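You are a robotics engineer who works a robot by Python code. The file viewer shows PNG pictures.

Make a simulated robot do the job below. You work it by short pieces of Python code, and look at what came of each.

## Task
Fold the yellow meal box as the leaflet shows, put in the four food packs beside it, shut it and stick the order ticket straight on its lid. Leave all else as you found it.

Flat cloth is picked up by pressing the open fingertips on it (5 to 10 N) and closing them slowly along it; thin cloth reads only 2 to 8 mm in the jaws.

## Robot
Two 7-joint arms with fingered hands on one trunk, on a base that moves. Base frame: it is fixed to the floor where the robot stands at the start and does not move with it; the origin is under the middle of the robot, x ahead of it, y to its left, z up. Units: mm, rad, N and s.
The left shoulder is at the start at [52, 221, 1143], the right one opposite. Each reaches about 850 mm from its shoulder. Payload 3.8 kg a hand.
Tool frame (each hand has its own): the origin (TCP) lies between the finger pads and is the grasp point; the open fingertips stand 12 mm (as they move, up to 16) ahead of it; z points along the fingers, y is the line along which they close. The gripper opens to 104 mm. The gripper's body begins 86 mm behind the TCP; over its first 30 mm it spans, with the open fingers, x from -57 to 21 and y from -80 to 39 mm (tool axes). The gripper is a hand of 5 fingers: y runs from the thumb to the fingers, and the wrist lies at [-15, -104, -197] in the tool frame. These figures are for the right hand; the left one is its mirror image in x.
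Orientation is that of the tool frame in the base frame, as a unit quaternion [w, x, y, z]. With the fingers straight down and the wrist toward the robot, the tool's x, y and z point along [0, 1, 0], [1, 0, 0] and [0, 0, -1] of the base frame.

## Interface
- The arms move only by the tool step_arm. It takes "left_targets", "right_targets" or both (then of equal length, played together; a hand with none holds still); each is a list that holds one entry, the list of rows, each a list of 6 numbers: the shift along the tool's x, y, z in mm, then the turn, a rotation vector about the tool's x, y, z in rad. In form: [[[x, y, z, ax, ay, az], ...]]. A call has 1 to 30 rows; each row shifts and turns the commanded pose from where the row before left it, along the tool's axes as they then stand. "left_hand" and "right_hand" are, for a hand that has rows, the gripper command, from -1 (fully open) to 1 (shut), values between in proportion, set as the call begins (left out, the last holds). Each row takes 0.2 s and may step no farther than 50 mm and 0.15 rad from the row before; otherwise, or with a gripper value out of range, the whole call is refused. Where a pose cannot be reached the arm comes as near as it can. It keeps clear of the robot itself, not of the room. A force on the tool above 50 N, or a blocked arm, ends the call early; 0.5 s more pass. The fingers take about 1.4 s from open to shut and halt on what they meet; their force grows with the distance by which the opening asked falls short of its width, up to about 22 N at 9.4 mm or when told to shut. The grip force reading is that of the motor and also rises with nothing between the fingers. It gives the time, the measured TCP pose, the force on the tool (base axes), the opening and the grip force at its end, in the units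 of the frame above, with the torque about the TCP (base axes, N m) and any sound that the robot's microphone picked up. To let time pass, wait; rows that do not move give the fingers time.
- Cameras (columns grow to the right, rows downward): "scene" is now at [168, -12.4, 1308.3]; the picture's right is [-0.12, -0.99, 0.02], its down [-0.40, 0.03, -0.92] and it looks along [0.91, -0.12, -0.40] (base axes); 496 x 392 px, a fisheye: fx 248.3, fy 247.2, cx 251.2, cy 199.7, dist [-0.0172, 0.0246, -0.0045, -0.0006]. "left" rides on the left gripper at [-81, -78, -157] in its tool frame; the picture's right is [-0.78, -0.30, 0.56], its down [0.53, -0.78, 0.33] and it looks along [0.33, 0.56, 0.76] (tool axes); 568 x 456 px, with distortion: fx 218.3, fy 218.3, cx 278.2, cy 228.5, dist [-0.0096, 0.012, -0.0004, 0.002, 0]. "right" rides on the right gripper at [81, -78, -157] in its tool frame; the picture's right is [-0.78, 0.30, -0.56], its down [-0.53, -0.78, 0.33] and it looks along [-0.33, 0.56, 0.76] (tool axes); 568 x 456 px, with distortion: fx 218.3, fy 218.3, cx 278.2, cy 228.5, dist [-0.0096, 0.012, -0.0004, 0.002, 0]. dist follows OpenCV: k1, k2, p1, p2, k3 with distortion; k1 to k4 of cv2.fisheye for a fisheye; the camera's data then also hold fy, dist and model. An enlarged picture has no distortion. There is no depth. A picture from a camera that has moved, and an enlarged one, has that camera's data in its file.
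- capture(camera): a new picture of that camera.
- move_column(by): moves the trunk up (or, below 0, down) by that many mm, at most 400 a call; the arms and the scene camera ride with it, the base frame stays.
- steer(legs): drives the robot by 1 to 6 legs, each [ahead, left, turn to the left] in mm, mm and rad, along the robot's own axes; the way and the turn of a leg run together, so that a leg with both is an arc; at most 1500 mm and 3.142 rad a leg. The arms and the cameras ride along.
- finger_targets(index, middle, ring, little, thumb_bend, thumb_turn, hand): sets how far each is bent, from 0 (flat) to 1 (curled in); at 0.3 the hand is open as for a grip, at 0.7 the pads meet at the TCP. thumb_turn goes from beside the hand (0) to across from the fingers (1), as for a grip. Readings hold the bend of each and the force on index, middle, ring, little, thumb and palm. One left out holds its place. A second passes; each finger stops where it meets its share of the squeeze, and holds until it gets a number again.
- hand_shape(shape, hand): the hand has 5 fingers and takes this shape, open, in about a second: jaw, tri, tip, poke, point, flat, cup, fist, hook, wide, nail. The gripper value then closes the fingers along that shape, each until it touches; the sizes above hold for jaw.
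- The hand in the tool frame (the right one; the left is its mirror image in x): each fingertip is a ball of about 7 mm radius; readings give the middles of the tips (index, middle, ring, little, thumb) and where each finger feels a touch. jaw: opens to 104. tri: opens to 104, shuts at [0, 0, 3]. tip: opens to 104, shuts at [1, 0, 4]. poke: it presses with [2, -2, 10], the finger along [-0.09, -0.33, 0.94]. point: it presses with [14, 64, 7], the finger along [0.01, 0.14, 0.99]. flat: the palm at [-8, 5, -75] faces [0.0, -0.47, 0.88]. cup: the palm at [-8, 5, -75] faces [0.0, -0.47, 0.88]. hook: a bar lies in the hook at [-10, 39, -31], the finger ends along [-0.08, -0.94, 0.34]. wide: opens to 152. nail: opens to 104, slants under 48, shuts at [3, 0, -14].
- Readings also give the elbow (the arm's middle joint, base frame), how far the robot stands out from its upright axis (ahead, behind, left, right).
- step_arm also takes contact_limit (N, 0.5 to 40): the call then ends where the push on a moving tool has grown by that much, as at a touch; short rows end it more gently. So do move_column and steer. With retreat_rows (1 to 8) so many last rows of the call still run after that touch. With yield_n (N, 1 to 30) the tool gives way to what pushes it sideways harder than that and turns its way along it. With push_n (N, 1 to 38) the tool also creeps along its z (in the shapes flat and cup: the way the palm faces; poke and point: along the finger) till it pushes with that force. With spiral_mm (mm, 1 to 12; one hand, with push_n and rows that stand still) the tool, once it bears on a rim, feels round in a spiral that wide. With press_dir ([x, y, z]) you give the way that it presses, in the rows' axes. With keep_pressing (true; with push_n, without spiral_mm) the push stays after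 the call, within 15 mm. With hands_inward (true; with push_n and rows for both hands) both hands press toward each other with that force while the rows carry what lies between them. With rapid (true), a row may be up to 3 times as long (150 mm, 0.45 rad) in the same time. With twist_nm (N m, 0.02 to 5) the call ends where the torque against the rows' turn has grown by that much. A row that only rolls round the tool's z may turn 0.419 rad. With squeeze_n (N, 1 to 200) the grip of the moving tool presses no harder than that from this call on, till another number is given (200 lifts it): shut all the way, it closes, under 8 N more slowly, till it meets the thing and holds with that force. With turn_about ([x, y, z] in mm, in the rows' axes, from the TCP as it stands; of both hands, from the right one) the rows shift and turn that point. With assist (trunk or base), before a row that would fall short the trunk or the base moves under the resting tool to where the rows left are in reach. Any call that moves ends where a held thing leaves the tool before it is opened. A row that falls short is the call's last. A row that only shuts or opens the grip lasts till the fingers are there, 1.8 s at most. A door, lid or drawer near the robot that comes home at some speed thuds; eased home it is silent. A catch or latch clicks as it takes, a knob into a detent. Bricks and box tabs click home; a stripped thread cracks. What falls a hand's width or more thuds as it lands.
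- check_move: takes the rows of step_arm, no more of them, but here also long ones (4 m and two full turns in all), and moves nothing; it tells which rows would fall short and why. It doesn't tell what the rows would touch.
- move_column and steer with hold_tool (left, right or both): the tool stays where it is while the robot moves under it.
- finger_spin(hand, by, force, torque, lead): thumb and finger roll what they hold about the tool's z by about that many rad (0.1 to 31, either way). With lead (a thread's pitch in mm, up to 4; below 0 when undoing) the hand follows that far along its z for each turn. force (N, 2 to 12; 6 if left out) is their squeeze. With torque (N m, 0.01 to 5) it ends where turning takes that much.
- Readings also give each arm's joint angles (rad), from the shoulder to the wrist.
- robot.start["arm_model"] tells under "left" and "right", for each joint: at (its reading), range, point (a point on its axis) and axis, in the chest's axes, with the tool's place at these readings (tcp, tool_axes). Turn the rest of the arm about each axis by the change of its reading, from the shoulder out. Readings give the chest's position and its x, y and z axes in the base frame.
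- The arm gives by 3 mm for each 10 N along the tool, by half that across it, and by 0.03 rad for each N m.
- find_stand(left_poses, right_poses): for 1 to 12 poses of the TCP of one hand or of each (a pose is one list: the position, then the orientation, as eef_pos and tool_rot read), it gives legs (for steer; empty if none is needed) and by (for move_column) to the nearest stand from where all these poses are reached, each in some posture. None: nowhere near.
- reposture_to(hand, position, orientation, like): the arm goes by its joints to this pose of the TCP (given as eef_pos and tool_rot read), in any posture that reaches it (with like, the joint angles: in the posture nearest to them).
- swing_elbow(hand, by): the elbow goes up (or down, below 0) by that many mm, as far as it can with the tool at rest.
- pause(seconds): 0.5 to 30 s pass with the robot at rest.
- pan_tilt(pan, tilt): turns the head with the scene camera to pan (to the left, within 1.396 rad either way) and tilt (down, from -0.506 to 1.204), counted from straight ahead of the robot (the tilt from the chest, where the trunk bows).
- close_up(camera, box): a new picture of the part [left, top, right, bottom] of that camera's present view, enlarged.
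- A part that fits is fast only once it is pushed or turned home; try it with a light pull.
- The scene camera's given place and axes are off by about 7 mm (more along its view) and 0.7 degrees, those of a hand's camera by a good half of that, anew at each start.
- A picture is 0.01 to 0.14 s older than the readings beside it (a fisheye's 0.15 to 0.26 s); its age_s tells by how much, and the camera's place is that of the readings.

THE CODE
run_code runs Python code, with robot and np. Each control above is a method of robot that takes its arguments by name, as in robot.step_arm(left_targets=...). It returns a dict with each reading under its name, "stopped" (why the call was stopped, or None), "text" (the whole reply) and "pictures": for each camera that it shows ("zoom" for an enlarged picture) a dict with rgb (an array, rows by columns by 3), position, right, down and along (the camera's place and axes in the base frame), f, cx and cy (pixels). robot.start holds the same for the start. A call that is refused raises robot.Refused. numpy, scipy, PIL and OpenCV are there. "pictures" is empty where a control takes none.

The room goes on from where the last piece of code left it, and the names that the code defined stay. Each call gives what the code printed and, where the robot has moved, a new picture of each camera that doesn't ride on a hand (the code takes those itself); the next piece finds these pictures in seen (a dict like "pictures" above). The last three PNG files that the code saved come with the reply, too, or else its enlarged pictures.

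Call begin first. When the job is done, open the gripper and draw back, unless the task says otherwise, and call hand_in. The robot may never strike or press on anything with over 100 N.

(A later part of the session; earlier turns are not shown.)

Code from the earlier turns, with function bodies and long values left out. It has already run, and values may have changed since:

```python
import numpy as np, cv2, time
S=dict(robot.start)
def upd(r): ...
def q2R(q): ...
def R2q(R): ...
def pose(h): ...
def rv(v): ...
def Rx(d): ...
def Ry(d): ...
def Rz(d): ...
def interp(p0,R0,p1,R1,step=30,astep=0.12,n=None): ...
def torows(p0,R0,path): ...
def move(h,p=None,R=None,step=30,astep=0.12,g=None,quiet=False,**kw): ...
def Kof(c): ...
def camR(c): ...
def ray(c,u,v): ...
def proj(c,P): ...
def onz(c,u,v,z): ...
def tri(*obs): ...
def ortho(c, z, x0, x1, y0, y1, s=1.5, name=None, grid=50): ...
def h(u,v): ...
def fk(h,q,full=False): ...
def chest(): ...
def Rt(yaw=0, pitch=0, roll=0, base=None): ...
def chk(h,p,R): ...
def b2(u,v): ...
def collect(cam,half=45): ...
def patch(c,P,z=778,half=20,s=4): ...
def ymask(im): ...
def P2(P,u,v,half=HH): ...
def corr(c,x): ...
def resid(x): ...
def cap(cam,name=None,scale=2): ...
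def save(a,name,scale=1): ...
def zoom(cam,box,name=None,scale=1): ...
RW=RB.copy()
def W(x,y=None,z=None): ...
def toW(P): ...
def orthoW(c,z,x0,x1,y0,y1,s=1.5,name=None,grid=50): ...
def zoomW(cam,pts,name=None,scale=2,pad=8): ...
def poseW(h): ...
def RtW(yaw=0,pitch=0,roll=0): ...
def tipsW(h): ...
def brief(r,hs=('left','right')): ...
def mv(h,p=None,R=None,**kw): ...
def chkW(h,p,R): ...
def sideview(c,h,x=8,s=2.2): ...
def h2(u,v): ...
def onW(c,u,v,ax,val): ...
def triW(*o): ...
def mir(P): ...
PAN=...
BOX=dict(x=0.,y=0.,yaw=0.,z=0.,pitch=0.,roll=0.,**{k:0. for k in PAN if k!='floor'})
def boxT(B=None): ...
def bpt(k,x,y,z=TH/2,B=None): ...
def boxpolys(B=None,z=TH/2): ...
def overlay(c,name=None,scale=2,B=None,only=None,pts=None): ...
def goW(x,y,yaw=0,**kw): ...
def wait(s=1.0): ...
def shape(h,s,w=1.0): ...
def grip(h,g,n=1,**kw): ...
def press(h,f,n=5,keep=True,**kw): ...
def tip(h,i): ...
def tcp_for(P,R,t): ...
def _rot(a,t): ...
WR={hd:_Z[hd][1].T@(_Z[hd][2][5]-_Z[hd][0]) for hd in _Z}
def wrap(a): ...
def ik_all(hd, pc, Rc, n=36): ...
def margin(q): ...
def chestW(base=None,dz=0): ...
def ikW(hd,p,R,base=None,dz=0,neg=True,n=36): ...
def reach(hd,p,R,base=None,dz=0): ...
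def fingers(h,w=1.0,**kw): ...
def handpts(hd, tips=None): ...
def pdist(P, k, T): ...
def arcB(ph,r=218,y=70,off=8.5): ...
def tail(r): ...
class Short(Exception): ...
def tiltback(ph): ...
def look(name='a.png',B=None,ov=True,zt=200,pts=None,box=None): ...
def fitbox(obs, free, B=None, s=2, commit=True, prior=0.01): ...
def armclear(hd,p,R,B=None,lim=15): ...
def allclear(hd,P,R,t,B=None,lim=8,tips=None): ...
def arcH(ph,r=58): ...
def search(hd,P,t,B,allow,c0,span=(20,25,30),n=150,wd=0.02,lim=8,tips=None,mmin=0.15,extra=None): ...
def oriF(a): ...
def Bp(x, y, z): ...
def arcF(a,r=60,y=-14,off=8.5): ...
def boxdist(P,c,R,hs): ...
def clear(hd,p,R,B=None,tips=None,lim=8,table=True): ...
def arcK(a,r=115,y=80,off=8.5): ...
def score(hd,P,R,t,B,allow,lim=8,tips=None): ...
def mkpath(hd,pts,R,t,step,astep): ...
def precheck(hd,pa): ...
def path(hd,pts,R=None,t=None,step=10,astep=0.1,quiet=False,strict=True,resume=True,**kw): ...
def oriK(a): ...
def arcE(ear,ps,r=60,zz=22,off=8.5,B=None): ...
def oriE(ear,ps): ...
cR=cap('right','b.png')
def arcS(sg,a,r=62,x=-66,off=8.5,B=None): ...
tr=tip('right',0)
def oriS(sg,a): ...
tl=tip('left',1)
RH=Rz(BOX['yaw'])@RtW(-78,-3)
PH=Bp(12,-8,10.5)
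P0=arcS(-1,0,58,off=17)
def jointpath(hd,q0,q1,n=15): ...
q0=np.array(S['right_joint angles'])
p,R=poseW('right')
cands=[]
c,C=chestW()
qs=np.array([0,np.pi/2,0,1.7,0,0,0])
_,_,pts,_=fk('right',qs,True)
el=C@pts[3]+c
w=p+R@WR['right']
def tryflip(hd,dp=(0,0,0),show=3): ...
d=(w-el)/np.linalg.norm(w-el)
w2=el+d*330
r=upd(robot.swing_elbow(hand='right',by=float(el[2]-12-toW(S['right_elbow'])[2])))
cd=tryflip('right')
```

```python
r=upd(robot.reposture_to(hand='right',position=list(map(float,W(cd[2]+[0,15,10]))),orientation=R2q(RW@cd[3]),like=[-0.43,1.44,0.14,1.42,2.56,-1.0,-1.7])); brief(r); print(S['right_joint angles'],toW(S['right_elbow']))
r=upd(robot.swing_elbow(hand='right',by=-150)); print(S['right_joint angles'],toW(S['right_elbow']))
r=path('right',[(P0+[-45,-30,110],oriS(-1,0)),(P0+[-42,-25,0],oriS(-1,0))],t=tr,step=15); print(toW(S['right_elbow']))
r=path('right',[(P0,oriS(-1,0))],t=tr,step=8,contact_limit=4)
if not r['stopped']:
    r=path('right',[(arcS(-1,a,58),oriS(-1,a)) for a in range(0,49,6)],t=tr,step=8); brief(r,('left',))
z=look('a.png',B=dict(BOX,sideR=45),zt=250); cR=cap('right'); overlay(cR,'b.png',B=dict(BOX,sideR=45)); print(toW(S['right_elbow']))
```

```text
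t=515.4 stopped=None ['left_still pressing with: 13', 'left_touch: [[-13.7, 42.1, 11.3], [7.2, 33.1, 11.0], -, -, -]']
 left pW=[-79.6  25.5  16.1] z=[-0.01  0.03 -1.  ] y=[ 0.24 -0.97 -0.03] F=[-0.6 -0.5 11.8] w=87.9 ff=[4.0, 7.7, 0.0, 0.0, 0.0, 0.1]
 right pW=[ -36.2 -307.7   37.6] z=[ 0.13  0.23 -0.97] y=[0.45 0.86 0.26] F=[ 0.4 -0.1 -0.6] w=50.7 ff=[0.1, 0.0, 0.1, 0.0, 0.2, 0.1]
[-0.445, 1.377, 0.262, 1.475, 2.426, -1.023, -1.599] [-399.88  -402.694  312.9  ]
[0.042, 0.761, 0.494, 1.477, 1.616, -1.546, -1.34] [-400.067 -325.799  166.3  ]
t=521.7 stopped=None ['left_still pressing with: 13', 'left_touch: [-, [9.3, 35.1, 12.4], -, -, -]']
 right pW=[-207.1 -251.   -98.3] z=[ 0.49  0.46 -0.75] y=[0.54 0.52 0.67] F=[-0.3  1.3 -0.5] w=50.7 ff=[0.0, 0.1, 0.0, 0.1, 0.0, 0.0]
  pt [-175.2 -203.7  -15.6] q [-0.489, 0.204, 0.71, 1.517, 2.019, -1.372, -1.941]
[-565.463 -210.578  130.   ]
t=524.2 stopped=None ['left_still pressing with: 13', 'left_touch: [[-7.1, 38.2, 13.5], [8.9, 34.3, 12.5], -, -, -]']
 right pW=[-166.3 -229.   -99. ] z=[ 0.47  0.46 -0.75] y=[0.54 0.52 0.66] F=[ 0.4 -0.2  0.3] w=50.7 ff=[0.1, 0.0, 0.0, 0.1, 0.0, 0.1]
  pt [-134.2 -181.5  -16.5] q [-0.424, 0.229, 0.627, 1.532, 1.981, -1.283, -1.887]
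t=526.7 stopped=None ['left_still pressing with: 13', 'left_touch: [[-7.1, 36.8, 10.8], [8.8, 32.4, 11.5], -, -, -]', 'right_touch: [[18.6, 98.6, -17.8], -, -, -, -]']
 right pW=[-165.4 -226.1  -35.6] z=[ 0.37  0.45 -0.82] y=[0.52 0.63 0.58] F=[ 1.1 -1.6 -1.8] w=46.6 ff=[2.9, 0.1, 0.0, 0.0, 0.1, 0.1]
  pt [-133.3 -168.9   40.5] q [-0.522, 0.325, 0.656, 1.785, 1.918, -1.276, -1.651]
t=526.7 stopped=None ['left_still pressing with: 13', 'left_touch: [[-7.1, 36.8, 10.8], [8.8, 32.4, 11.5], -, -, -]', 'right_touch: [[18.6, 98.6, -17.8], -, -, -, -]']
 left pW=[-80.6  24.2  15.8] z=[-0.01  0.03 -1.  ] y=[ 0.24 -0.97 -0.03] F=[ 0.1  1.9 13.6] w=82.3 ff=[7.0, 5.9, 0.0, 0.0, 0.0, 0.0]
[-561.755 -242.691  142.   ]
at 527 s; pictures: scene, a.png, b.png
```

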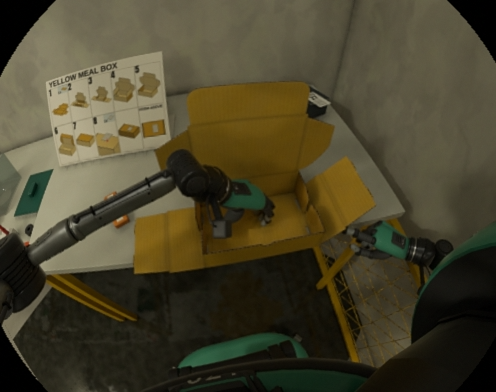

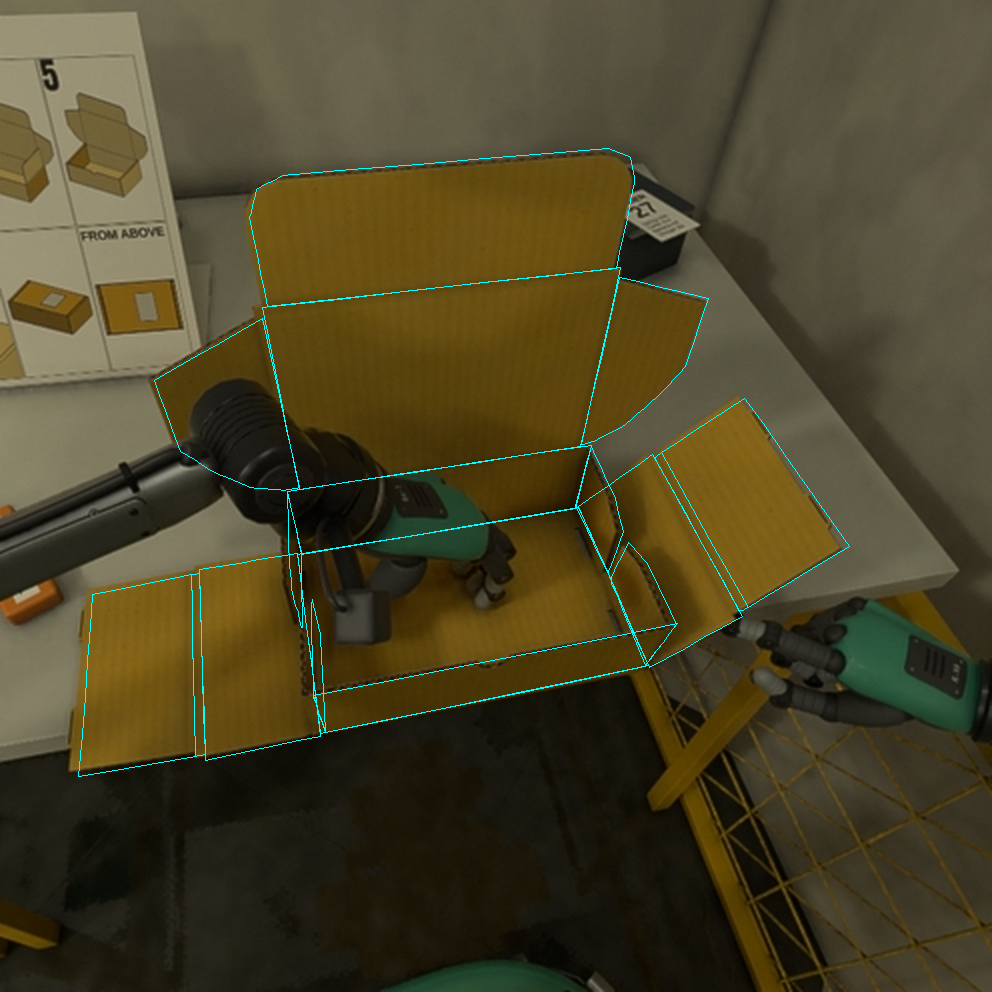

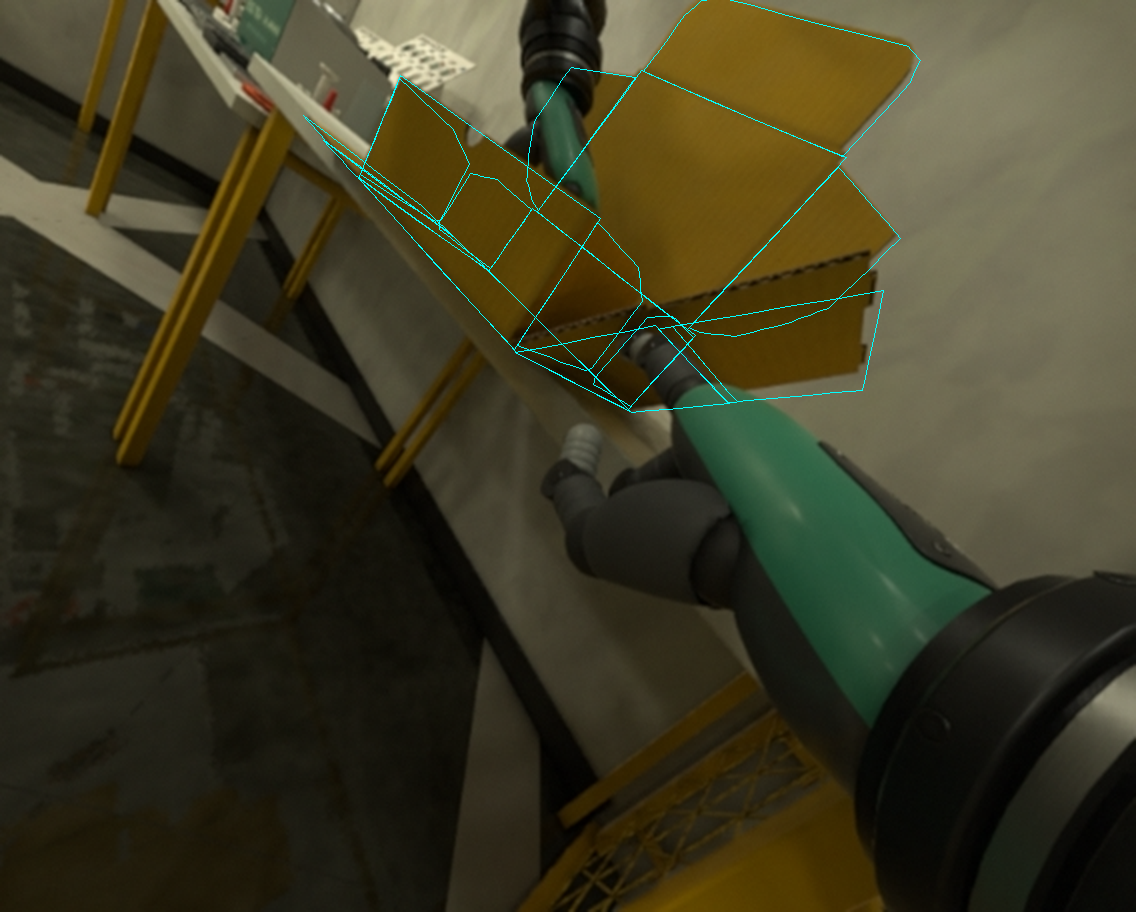

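```python
BOX['y']+=4; BOX['yaw']-=0.5
r=path('right',[(arcS(-1,a,58,x=-64),oriS(-1,a)) for a in range(54,73,6)],t=tr,step=8)
z=look('a.png',B=dict(BOX,sideR=70),box=[[-170,-260,0],[50,-260,200],[50,0,200],[-170,0,0]])
r=path('right',[(arcS(-1,a,58,x=-64),oriS(-1,a)) for a in range(76,97,4)],t=tr,step=6,contact_limit=6); brief(r,('left',))
z=look('b.png',B=dict(BOX,sideR=90),box=[[-170,-260,0],[50,-260,200],[50,0,200],[-170,0,0]]); cR=cap('right'); overlay(cR,'c.png',B=dict(BOX,sideR=90))
```

```text
t=528.7 stopped=None ['left_still pressing with: 13', 'left_touch: [[-11.7, 40.7, 11.5], [8.5, 39.3, 12.4], -, -, -]', 'right_touch: [[8.2, 106.0, -27.4], -, -, -, -]']
 right pW=[-165.2 -208.7  -16.1] z=[ 0.28  0.42 -0.86] y=[0.47 0.72 0.5 ] F=[-0.9 -1.7 -1.5] w=54.0 ff=[1.5, 0.1, 0.0, 0.0, 0.0, 0.1]
  pt [-136.2 -142.5   53.7] q [-0.546, 0.401, 0.634, 1.901, 1.848, -1.278, -1.538]
t=530.5 stopped=None ['left_still pressing with: 13', 'left_touch: [[-5.0, 33.8, 11.2], [8.1, 31.0, 11.4], -, -, -]', 'right_touch: [[20.6, 96.0, -15.4], -, -, -, -]']
 right pW=[-160.2 -193.    -4.5] z=[ 0.21  0.39 -0.9 ] y=[0.43 0.79 0.44] F=[ 0.6 -1.1 -0.6] w=44.0 ff=[2.0, 0.0, 0.0, 0.0, 0.1, 0.0]
  pt [-134.5 -120.7   60.4] q [-0.536, 0.473, 0.599, 1.962, 1.794, -1.286, -1.457]
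t=530.5 stopped=None ['left_still pressing with: 13', 'left_touch: [[-5.0, 33.8, 11.2], [8.1, 31.0, 11.4], -, -, -]', 'right_touch: [[20.6, 96.0, -15.4], -, -, -, -]']
 left pW=[-79.7  23.1  17.3] z=[-0.01  0.02 -1.  ] y=[ 0.24 -0.97 -0.02] F=[ 1.4 -1.2 13.7] w=79.8 ff=[5.1, 9.4, 0.0, 0.0, 0.0, 0.0]
at 531 s; pictures: scene, a.png, b.png, c.png
```

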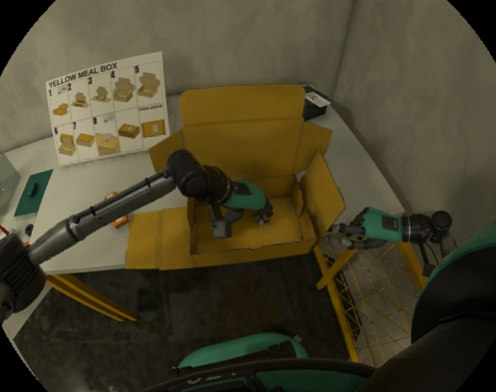

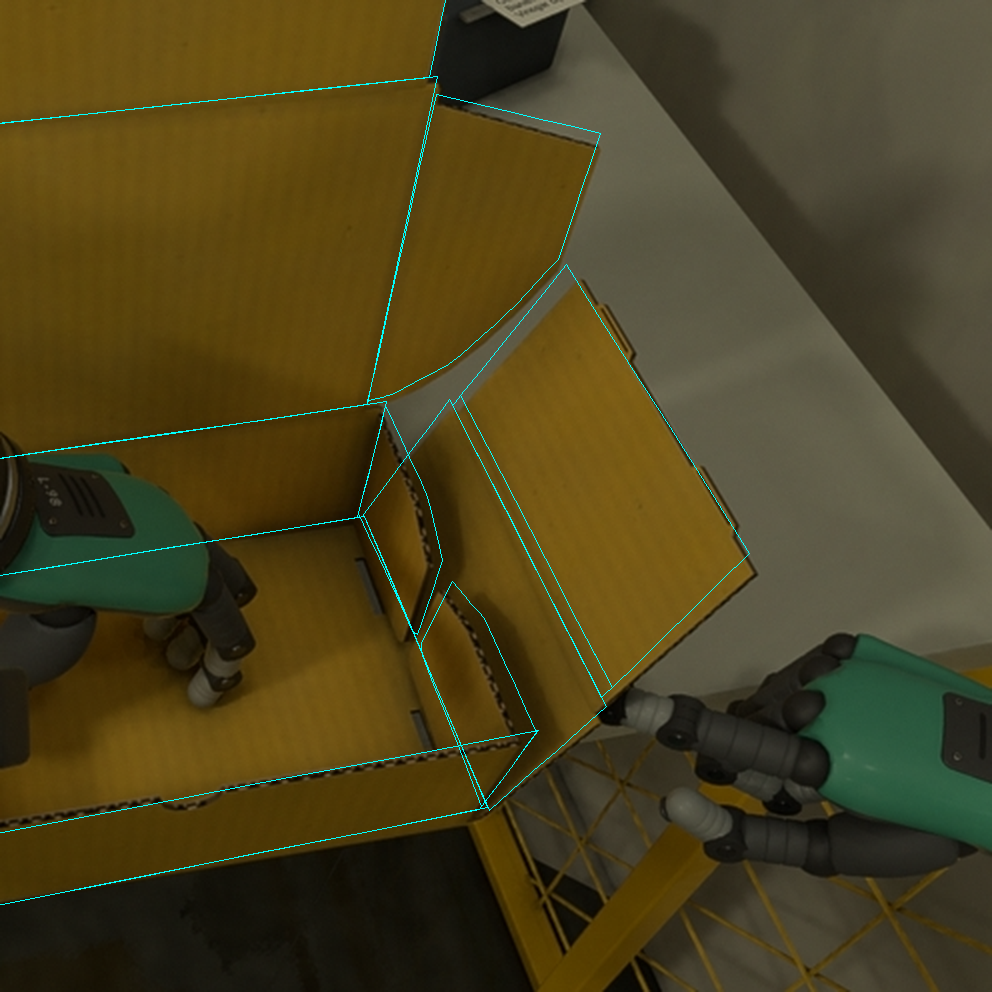

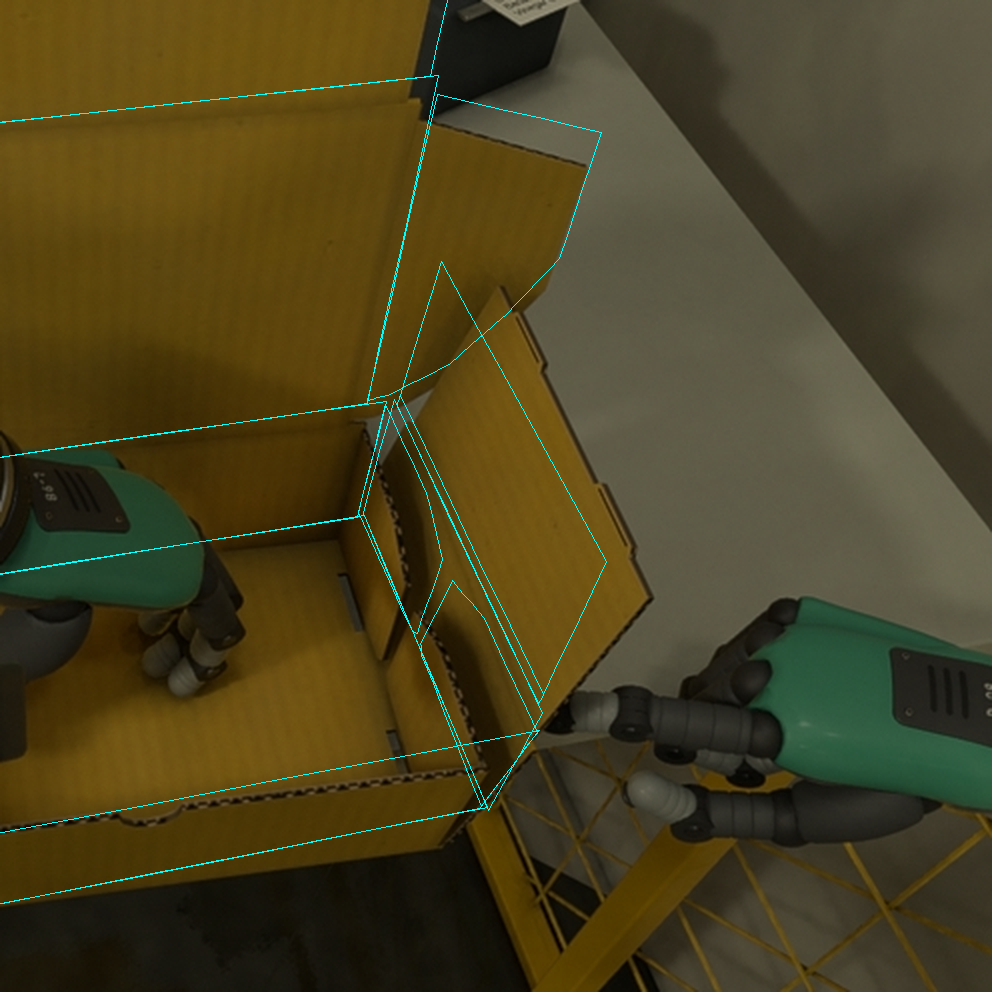

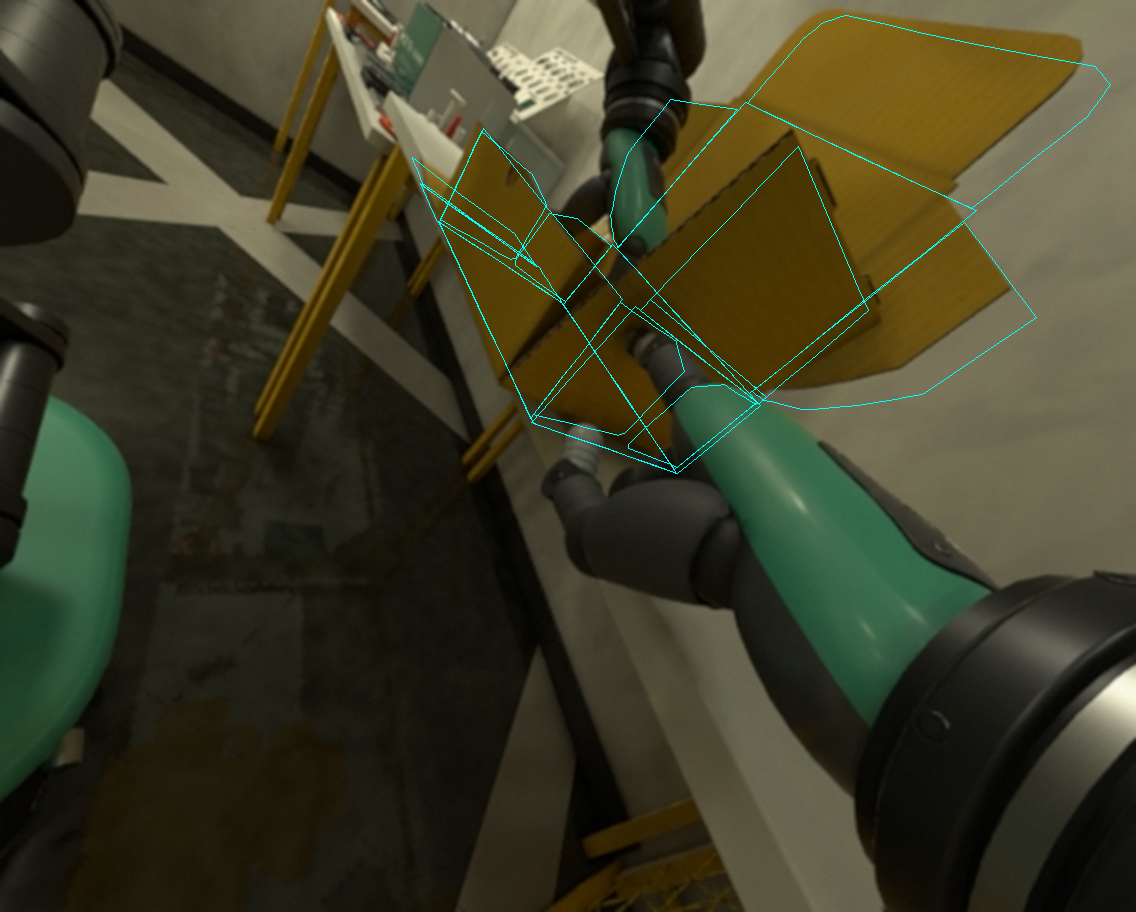

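```python
import inspect, time
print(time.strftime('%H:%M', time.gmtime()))
print(BOX)
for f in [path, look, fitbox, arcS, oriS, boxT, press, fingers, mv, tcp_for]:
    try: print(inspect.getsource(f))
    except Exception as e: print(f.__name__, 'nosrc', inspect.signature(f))
print(PAN)
c=look('a0')
```

```text
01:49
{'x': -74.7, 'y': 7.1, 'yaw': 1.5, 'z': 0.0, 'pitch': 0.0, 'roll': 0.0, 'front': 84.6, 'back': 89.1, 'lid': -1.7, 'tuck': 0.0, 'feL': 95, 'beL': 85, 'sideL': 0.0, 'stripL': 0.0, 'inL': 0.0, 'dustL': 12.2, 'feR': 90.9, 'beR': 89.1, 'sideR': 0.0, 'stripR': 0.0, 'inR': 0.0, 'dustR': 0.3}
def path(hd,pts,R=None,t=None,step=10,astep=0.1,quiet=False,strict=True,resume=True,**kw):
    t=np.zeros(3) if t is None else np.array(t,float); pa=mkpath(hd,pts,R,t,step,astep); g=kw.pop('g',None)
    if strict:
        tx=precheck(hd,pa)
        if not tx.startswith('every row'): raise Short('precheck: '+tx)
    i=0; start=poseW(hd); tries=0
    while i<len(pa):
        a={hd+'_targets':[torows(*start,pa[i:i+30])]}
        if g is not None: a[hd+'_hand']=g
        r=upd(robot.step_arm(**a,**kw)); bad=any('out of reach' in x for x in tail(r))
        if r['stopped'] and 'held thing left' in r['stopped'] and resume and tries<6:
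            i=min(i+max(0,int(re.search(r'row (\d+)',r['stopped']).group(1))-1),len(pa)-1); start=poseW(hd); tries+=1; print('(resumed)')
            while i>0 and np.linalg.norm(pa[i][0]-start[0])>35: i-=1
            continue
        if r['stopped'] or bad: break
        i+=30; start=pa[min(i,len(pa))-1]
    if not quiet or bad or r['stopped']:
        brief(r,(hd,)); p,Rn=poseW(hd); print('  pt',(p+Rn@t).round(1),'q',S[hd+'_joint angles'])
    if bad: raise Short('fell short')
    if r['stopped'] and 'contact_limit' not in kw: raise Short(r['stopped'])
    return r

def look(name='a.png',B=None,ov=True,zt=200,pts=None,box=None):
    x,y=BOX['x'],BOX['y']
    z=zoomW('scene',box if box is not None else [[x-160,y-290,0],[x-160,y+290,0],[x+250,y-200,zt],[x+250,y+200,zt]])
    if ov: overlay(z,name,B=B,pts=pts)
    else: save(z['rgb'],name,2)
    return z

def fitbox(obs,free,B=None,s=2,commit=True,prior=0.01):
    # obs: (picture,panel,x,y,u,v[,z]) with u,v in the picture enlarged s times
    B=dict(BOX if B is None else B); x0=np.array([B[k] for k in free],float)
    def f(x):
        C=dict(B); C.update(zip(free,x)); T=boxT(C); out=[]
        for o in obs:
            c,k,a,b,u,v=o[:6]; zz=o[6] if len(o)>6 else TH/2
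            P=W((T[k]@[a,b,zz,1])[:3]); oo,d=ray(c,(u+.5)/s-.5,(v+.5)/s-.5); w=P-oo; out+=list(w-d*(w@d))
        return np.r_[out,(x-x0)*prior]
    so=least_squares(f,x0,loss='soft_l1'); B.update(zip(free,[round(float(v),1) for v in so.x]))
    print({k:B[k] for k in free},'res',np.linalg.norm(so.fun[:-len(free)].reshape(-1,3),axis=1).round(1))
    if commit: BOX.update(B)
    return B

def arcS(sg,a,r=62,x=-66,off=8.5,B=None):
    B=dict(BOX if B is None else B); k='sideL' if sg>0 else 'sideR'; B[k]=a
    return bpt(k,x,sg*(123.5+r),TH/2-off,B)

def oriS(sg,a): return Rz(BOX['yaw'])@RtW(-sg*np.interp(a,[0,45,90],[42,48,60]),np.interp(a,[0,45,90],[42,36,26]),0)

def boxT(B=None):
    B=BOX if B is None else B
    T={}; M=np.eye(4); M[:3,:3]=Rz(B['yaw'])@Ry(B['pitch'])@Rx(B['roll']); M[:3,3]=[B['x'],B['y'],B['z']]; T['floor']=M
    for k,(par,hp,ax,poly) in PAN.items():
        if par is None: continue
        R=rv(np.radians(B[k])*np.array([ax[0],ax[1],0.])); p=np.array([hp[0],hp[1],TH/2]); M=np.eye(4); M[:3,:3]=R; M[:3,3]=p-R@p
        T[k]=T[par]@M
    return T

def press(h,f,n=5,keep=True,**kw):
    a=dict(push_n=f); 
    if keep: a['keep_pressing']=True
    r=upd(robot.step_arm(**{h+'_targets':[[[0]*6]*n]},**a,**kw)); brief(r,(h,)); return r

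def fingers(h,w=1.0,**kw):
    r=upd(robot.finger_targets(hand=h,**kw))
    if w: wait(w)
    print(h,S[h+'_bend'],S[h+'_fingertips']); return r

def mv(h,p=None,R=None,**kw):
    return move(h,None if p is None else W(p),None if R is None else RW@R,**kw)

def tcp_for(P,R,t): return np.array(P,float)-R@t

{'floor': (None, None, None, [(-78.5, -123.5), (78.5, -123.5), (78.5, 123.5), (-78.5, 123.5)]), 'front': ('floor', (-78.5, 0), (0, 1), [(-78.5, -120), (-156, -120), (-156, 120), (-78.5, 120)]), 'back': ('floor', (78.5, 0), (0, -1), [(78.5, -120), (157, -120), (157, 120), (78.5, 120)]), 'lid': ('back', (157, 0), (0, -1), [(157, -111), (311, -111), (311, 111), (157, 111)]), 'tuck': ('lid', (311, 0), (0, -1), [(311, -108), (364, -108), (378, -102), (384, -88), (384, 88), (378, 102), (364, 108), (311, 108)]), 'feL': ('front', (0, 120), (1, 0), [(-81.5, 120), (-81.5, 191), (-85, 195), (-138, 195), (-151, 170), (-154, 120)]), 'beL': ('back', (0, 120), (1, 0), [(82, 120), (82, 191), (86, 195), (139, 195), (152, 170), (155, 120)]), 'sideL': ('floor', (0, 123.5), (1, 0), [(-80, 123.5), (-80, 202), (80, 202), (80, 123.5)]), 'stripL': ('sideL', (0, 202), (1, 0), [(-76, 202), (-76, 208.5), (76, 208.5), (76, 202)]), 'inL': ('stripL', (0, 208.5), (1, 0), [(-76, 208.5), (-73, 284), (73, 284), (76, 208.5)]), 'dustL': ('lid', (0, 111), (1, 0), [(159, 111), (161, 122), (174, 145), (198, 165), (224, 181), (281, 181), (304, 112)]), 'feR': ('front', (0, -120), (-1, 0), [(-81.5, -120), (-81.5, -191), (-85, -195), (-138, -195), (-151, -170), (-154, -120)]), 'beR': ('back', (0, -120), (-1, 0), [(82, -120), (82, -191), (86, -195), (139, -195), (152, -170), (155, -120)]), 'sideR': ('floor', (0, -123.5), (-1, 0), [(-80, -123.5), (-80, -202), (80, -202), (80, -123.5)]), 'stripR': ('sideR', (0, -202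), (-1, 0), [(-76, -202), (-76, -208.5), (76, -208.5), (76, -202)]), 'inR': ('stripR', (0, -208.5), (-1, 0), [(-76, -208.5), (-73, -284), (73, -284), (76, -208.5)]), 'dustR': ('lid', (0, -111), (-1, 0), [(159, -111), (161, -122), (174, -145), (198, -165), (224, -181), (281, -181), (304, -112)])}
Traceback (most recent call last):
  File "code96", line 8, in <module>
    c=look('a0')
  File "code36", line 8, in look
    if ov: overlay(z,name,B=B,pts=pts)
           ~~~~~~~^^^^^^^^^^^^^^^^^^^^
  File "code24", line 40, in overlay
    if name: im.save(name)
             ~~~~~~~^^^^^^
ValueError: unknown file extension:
at 531 s; pictures: 905_zoom.png
```

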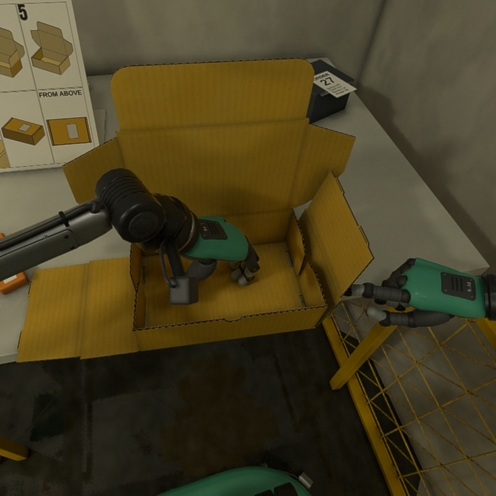

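```python
c=look('a0.png',ov=False)
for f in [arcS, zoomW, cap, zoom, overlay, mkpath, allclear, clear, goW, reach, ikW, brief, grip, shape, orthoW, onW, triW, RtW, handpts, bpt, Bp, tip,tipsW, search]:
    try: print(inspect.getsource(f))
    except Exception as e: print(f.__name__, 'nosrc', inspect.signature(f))
print(S.keys())
```

```text
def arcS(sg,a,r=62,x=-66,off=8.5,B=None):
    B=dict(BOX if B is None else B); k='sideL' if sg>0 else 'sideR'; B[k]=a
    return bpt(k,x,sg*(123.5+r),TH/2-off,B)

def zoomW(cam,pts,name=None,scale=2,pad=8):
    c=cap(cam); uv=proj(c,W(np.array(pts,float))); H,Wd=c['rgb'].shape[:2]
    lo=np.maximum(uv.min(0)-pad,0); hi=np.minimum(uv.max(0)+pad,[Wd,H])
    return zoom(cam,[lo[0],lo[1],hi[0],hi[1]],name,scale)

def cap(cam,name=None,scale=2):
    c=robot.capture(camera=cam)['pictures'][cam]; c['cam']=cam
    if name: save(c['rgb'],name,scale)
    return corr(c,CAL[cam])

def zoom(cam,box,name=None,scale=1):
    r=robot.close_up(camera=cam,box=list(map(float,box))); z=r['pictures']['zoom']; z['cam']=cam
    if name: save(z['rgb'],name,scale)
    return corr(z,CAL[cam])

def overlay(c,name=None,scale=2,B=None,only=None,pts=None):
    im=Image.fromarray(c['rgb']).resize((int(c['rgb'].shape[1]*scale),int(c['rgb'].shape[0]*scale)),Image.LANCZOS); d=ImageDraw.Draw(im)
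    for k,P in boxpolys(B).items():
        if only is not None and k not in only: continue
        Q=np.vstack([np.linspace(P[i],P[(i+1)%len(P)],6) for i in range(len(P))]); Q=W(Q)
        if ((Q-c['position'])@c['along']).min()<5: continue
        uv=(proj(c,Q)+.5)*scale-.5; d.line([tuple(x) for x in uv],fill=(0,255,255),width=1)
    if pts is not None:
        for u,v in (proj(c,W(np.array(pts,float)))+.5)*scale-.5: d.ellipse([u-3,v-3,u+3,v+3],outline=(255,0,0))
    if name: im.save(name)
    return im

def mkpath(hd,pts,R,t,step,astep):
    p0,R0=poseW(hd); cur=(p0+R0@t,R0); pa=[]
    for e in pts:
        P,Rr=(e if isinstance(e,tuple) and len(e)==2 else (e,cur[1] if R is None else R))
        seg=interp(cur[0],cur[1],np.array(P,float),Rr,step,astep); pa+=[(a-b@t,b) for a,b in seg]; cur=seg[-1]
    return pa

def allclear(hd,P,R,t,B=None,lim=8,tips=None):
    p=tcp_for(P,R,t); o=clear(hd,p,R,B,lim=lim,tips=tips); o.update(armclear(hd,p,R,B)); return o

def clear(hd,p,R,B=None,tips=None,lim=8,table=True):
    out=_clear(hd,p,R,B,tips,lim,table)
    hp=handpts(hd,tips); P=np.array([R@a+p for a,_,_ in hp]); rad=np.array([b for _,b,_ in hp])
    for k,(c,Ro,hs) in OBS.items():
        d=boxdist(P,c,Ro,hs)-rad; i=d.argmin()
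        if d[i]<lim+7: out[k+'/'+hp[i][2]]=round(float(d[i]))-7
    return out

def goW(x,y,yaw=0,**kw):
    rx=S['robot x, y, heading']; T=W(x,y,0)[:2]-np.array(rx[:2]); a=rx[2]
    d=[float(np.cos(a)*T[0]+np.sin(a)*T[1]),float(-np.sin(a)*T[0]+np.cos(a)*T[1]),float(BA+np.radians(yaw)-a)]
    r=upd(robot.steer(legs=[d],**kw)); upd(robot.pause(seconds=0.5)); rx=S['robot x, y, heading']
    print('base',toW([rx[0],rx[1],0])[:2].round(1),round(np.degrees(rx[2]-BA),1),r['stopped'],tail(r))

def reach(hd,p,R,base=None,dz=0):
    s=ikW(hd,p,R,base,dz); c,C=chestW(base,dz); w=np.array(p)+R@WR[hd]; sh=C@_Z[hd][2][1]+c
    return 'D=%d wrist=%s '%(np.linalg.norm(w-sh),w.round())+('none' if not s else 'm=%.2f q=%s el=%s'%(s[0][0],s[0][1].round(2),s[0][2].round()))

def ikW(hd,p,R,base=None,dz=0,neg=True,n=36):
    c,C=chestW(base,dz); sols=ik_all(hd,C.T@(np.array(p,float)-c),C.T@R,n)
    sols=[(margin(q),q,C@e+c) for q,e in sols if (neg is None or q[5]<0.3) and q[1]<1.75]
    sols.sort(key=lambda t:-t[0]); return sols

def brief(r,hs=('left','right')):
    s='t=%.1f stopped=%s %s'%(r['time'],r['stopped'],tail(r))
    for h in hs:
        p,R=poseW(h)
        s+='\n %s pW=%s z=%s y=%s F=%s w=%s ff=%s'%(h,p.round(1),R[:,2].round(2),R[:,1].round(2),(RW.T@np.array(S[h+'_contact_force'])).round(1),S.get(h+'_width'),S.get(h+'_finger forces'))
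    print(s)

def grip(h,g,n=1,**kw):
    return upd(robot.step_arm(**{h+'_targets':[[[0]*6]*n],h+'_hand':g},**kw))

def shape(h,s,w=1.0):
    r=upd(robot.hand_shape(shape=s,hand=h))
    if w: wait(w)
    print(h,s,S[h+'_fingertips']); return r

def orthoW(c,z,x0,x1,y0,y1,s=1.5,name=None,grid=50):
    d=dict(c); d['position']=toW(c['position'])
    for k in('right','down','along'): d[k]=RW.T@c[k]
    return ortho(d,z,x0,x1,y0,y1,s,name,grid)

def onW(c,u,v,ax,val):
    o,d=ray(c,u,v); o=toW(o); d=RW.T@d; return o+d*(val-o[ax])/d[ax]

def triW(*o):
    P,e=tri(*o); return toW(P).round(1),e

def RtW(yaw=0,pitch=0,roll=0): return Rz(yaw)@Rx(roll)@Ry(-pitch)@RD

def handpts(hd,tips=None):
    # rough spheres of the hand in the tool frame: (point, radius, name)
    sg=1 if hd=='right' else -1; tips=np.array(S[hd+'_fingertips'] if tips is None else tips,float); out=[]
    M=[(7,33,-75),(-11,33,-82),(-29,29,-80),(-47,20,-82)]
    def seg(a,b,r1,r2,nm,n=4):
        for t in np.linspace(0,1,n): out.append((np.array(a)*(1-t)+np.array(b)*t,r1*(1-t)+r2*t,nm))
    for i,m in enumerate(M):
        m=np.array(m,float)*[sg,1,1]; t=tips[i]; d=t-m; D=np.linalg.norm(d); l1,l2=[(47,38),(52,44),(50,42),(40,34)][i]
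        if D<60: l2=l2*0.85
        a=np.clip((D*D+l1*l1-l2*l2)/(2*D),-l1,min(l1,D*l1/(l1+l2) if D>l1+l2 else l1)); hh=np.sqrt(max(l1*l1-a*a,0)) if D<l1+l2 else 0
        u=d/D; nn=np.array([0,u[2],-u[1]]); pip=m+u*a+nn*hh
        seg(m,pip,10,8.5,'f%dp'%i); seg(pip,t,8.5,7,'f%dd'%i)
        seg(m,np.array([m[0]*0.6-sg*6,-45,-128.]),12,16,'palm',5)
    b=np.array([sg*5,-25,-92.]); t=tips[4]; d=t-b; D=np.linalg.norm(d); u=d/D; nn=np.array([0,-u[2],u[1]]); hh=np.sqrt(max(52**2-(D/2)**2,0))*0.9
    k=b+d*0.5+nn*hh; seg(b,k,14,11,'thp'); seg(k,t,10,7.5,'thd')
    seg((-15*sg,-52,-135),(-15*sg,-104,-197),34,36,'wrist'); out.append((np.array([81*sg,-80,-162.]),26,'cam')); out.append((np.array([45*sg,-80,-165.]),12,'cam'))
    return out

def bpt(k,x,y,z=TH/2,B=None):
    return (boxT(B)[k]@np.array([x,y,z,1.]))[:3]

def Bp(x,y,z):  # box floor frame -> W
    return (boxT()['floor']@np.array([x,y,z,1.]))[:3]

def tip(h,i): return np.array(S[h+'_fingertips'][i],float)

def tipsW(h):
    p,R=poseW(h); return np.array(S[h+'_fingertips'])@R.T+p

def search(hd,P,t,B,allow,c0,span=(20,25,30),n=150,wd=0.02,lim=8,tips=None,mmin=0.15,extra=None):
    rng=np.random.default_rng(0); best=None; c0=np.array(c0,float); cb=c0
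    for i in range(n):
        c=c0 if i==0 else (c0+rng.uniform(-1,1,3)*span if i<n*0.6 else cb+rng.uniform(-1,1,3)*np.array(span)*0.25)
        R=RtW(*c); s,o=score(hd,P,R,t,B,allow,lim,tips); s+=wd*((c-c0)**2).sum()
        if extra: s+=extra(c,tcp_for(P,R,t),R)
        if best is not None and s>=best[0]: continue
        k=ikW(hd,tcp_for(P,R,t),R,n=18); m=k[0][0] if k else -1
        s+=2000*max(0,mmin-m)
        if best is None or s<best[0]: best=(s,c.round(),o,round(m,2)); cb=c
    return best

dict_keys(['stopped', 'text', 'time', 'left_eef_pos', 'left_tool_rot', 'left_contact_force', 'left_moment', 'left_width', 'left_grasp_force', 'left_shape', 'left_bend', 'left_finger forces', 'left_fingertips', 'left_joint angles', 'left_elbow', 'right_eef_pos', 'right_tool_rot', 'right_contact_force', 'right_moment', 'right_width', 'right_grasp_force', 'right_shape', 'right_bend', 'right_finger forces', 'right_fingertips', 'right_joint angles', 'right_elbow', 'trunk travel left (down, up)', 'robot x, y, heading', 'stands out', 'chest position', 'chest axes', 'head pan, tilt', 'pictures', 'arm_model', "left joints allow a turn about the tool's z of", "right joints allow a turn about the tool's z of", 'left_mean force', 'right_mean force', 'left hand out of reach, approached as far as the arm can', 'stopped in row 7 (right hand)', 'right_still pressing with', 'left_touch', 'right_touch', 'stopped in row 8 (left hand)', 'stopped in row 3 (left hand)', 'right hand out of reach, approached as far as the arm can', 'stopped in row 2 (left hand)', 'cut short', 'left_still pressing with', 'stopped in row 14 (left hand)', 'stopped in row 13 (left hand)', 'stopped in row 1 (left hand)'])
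at 531 s; pictures: a0.png
```

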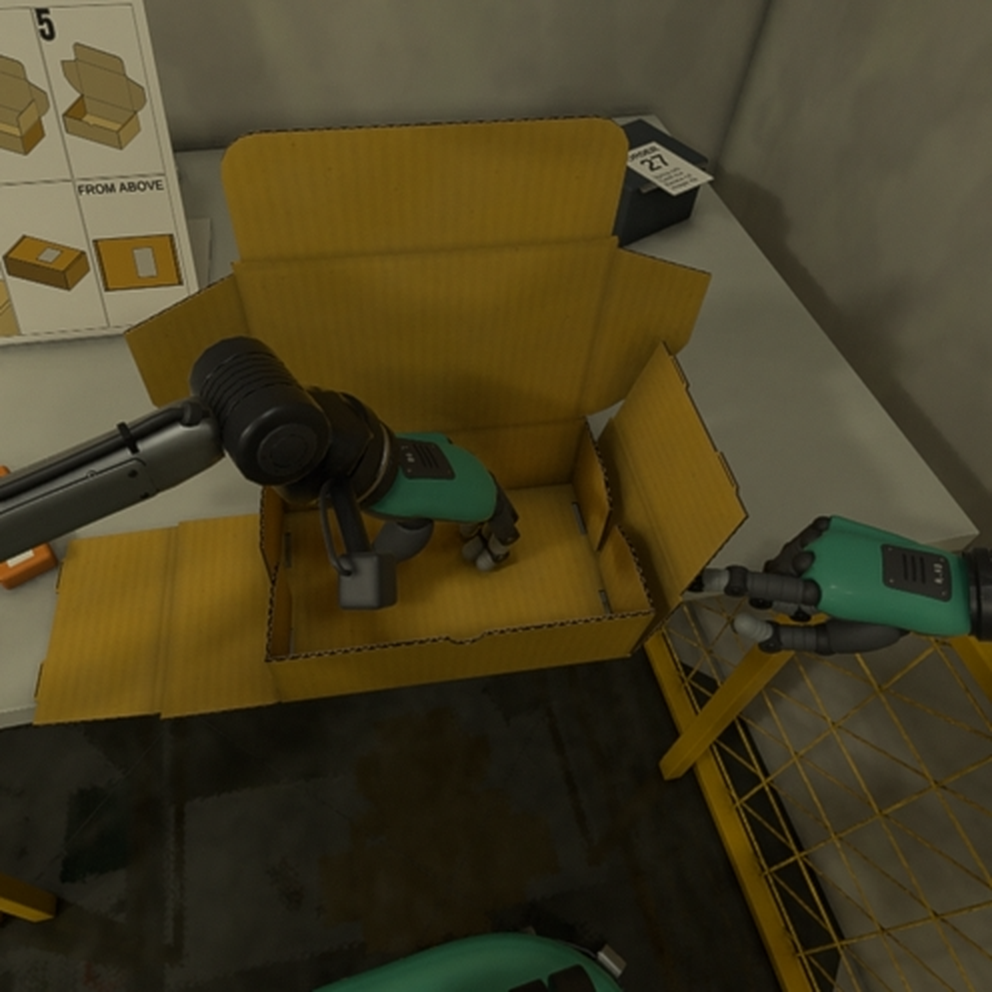

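```python
BOX['sideR']=75
obs=[(c,'inL',-73,284,34,723),(c,'inL',73,284,67,541),(c,'sideL',-80,202,162,717),(c,'sideL',80,202,180,521),(c,'front',-156,120,268,660),(c,'front',-156,-120,650,613),(c,'inR',-73,-284,746,515),(c,'inR',73,-284,665,343),(c,'lid',311,111,233,262),(c,'lid',311,-111,616,237),(c,'dustR',281,-181,711,273),(c,'dustL',281,181,125,333)]
fitbox(obs,['x','y','yaw','front','back','sideR','dustL','dustR'])
overlay(c,'a0.png')
brief(robot.pause(seconds=0.5)); print(tipsW('left').round(),tipsW('right').round())
```

```text
{'x': -77.7, 'y': 26.1, 'yaw': -2.5, 'front': 84.7, 'back': 89.6, 'sideR': 77.5, 'dustL': 14.5, 'dustR': -0.2} res [0.  2.2 0.6 0.9 1.3 2.5 0.9 1.  1.2 0.7 0.1 0.8]
t=531.5 stopped=None ['left_mean force: [1.13, 1.57, 13.48]', 'left_still pressing with: 13', 'left_touch: [[-10.6, 38.5, 11.8], [10.7, 35.3, 12.2], -, -, -]', 'right_mean force: [-0.31, -1.1, -0.27]', 'right_touch: [[15.9, 100.3, -18.4], -, -, -, -]']
 left pW=[-79.7  23.1  17.3] z=[-0.01  0.02 -1.  ] y=[ 0.24 -0.97 -0.02] F=[ 1.4 -1.2 13.7] w=79.8 ff=[5.1, 9.4, 0.0, 0.0, 0.0, 0.0]
 right pW=[-160.2 -193.    -4.5] z=[ 0.21  0.39 -0.9 ] y=[0.43 0.79 0.44] F=[ 0.6 -1.1 -0.6] w=44.0 ff=[2.0, 0.0, 0.0, 0.0, 0.1, 0.0]
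[[-74.  -7.  13.]
 [-61.  -6.  13.]
 [-45.  -5.  16.]
 [-27.  -8.  28.]
 [-90.  85.  19.]] [[-140. -122.   50.]
 [-167. -226.   45.]
 [-156. -237.   48.]
 [-147. -245.   51.]
 [-169. -171.   33.]]
at 532 s; pictures: scene, a0.png
```

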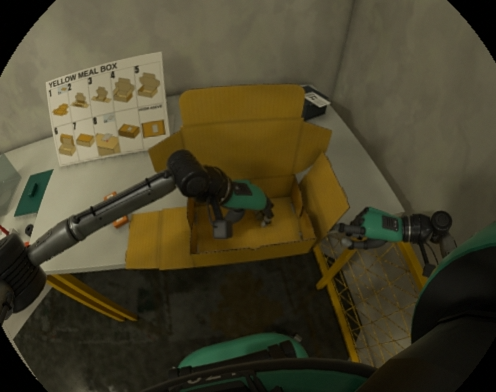

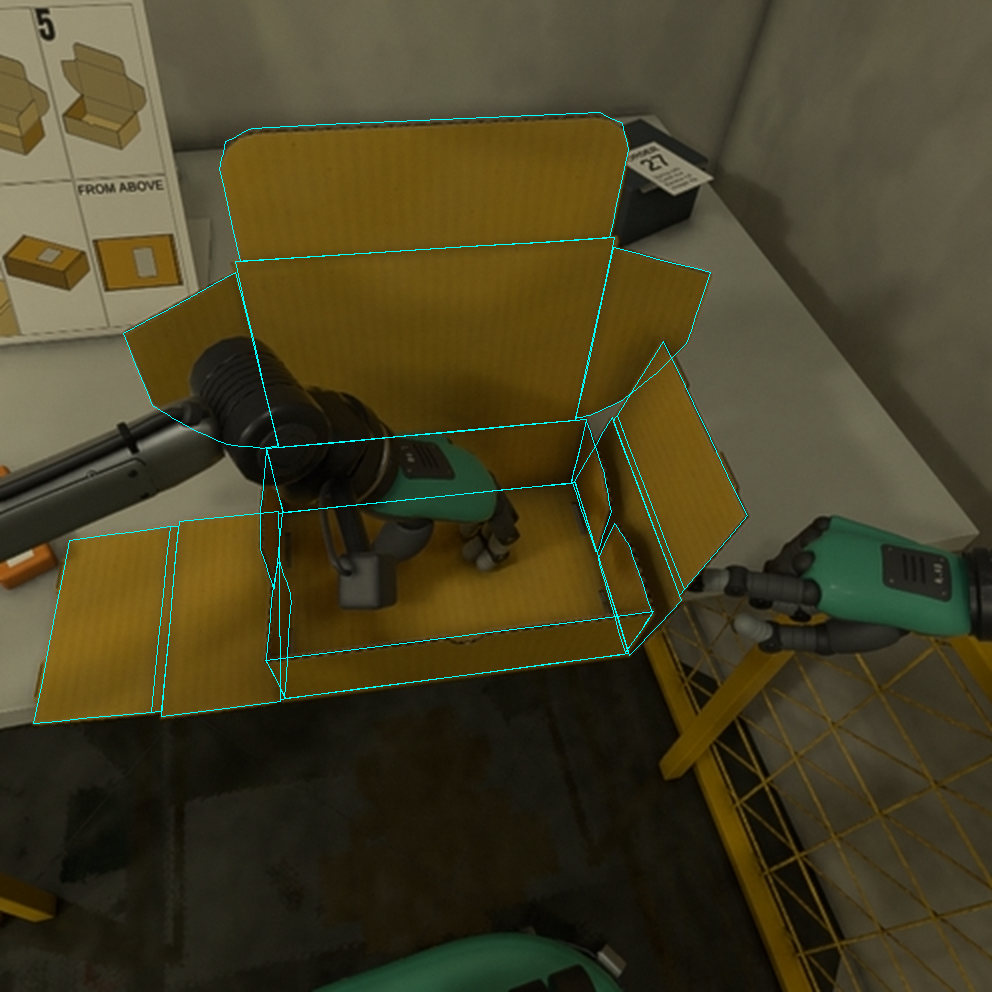

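```python
print(tr, tip('right',0))
tr=np.array([12,96,-25.])
p,R=poseW('right'); P0=p+R@tr; print(P0.round(1), arcS(-1,77,58).round(1))
pts=[(arcS(-1,a,58,x=-60,off=9),oriS(-1,a)) for a in (76,66,56,46,38)]
pts.append((arcS(-1,38,58,x=-60,off=14)+[-55,0,0],oriS(-1,38)))
path('right',pts,t=tr,step=6)
c=look('a0.png',ov=False)
```

```text
[ 11.8  96.7 -24.6] [ 15.6  88.9 -17.4]
[-135.1 -121.3   60.4] [-150.  -115.7   56.1]
t=536.9 stopped=None ['left_still pressing with: 13', 'left_touch: [[-8.8, 41.4, 11.0], [11.7, 30.6, 11.2], -, -, -]']
 right pW=[-236.1 -200.2  -49.6] z=[ 0.42  0.42 -0.8 ] y=[0.57 0.56 0.6 ] F=[ 0.3 -0.5 -0.3] w=50.7 ff=[0.0, 0.0, 0.0, 0.0, 0.0, 0.1]
  pt [-200.1 -148.1   27.6] q [-0.82, 0.227, 0.611, 1.92, 2.093, -1.11, -1.855]
at 537 s; pictures: scene, a0.png
```

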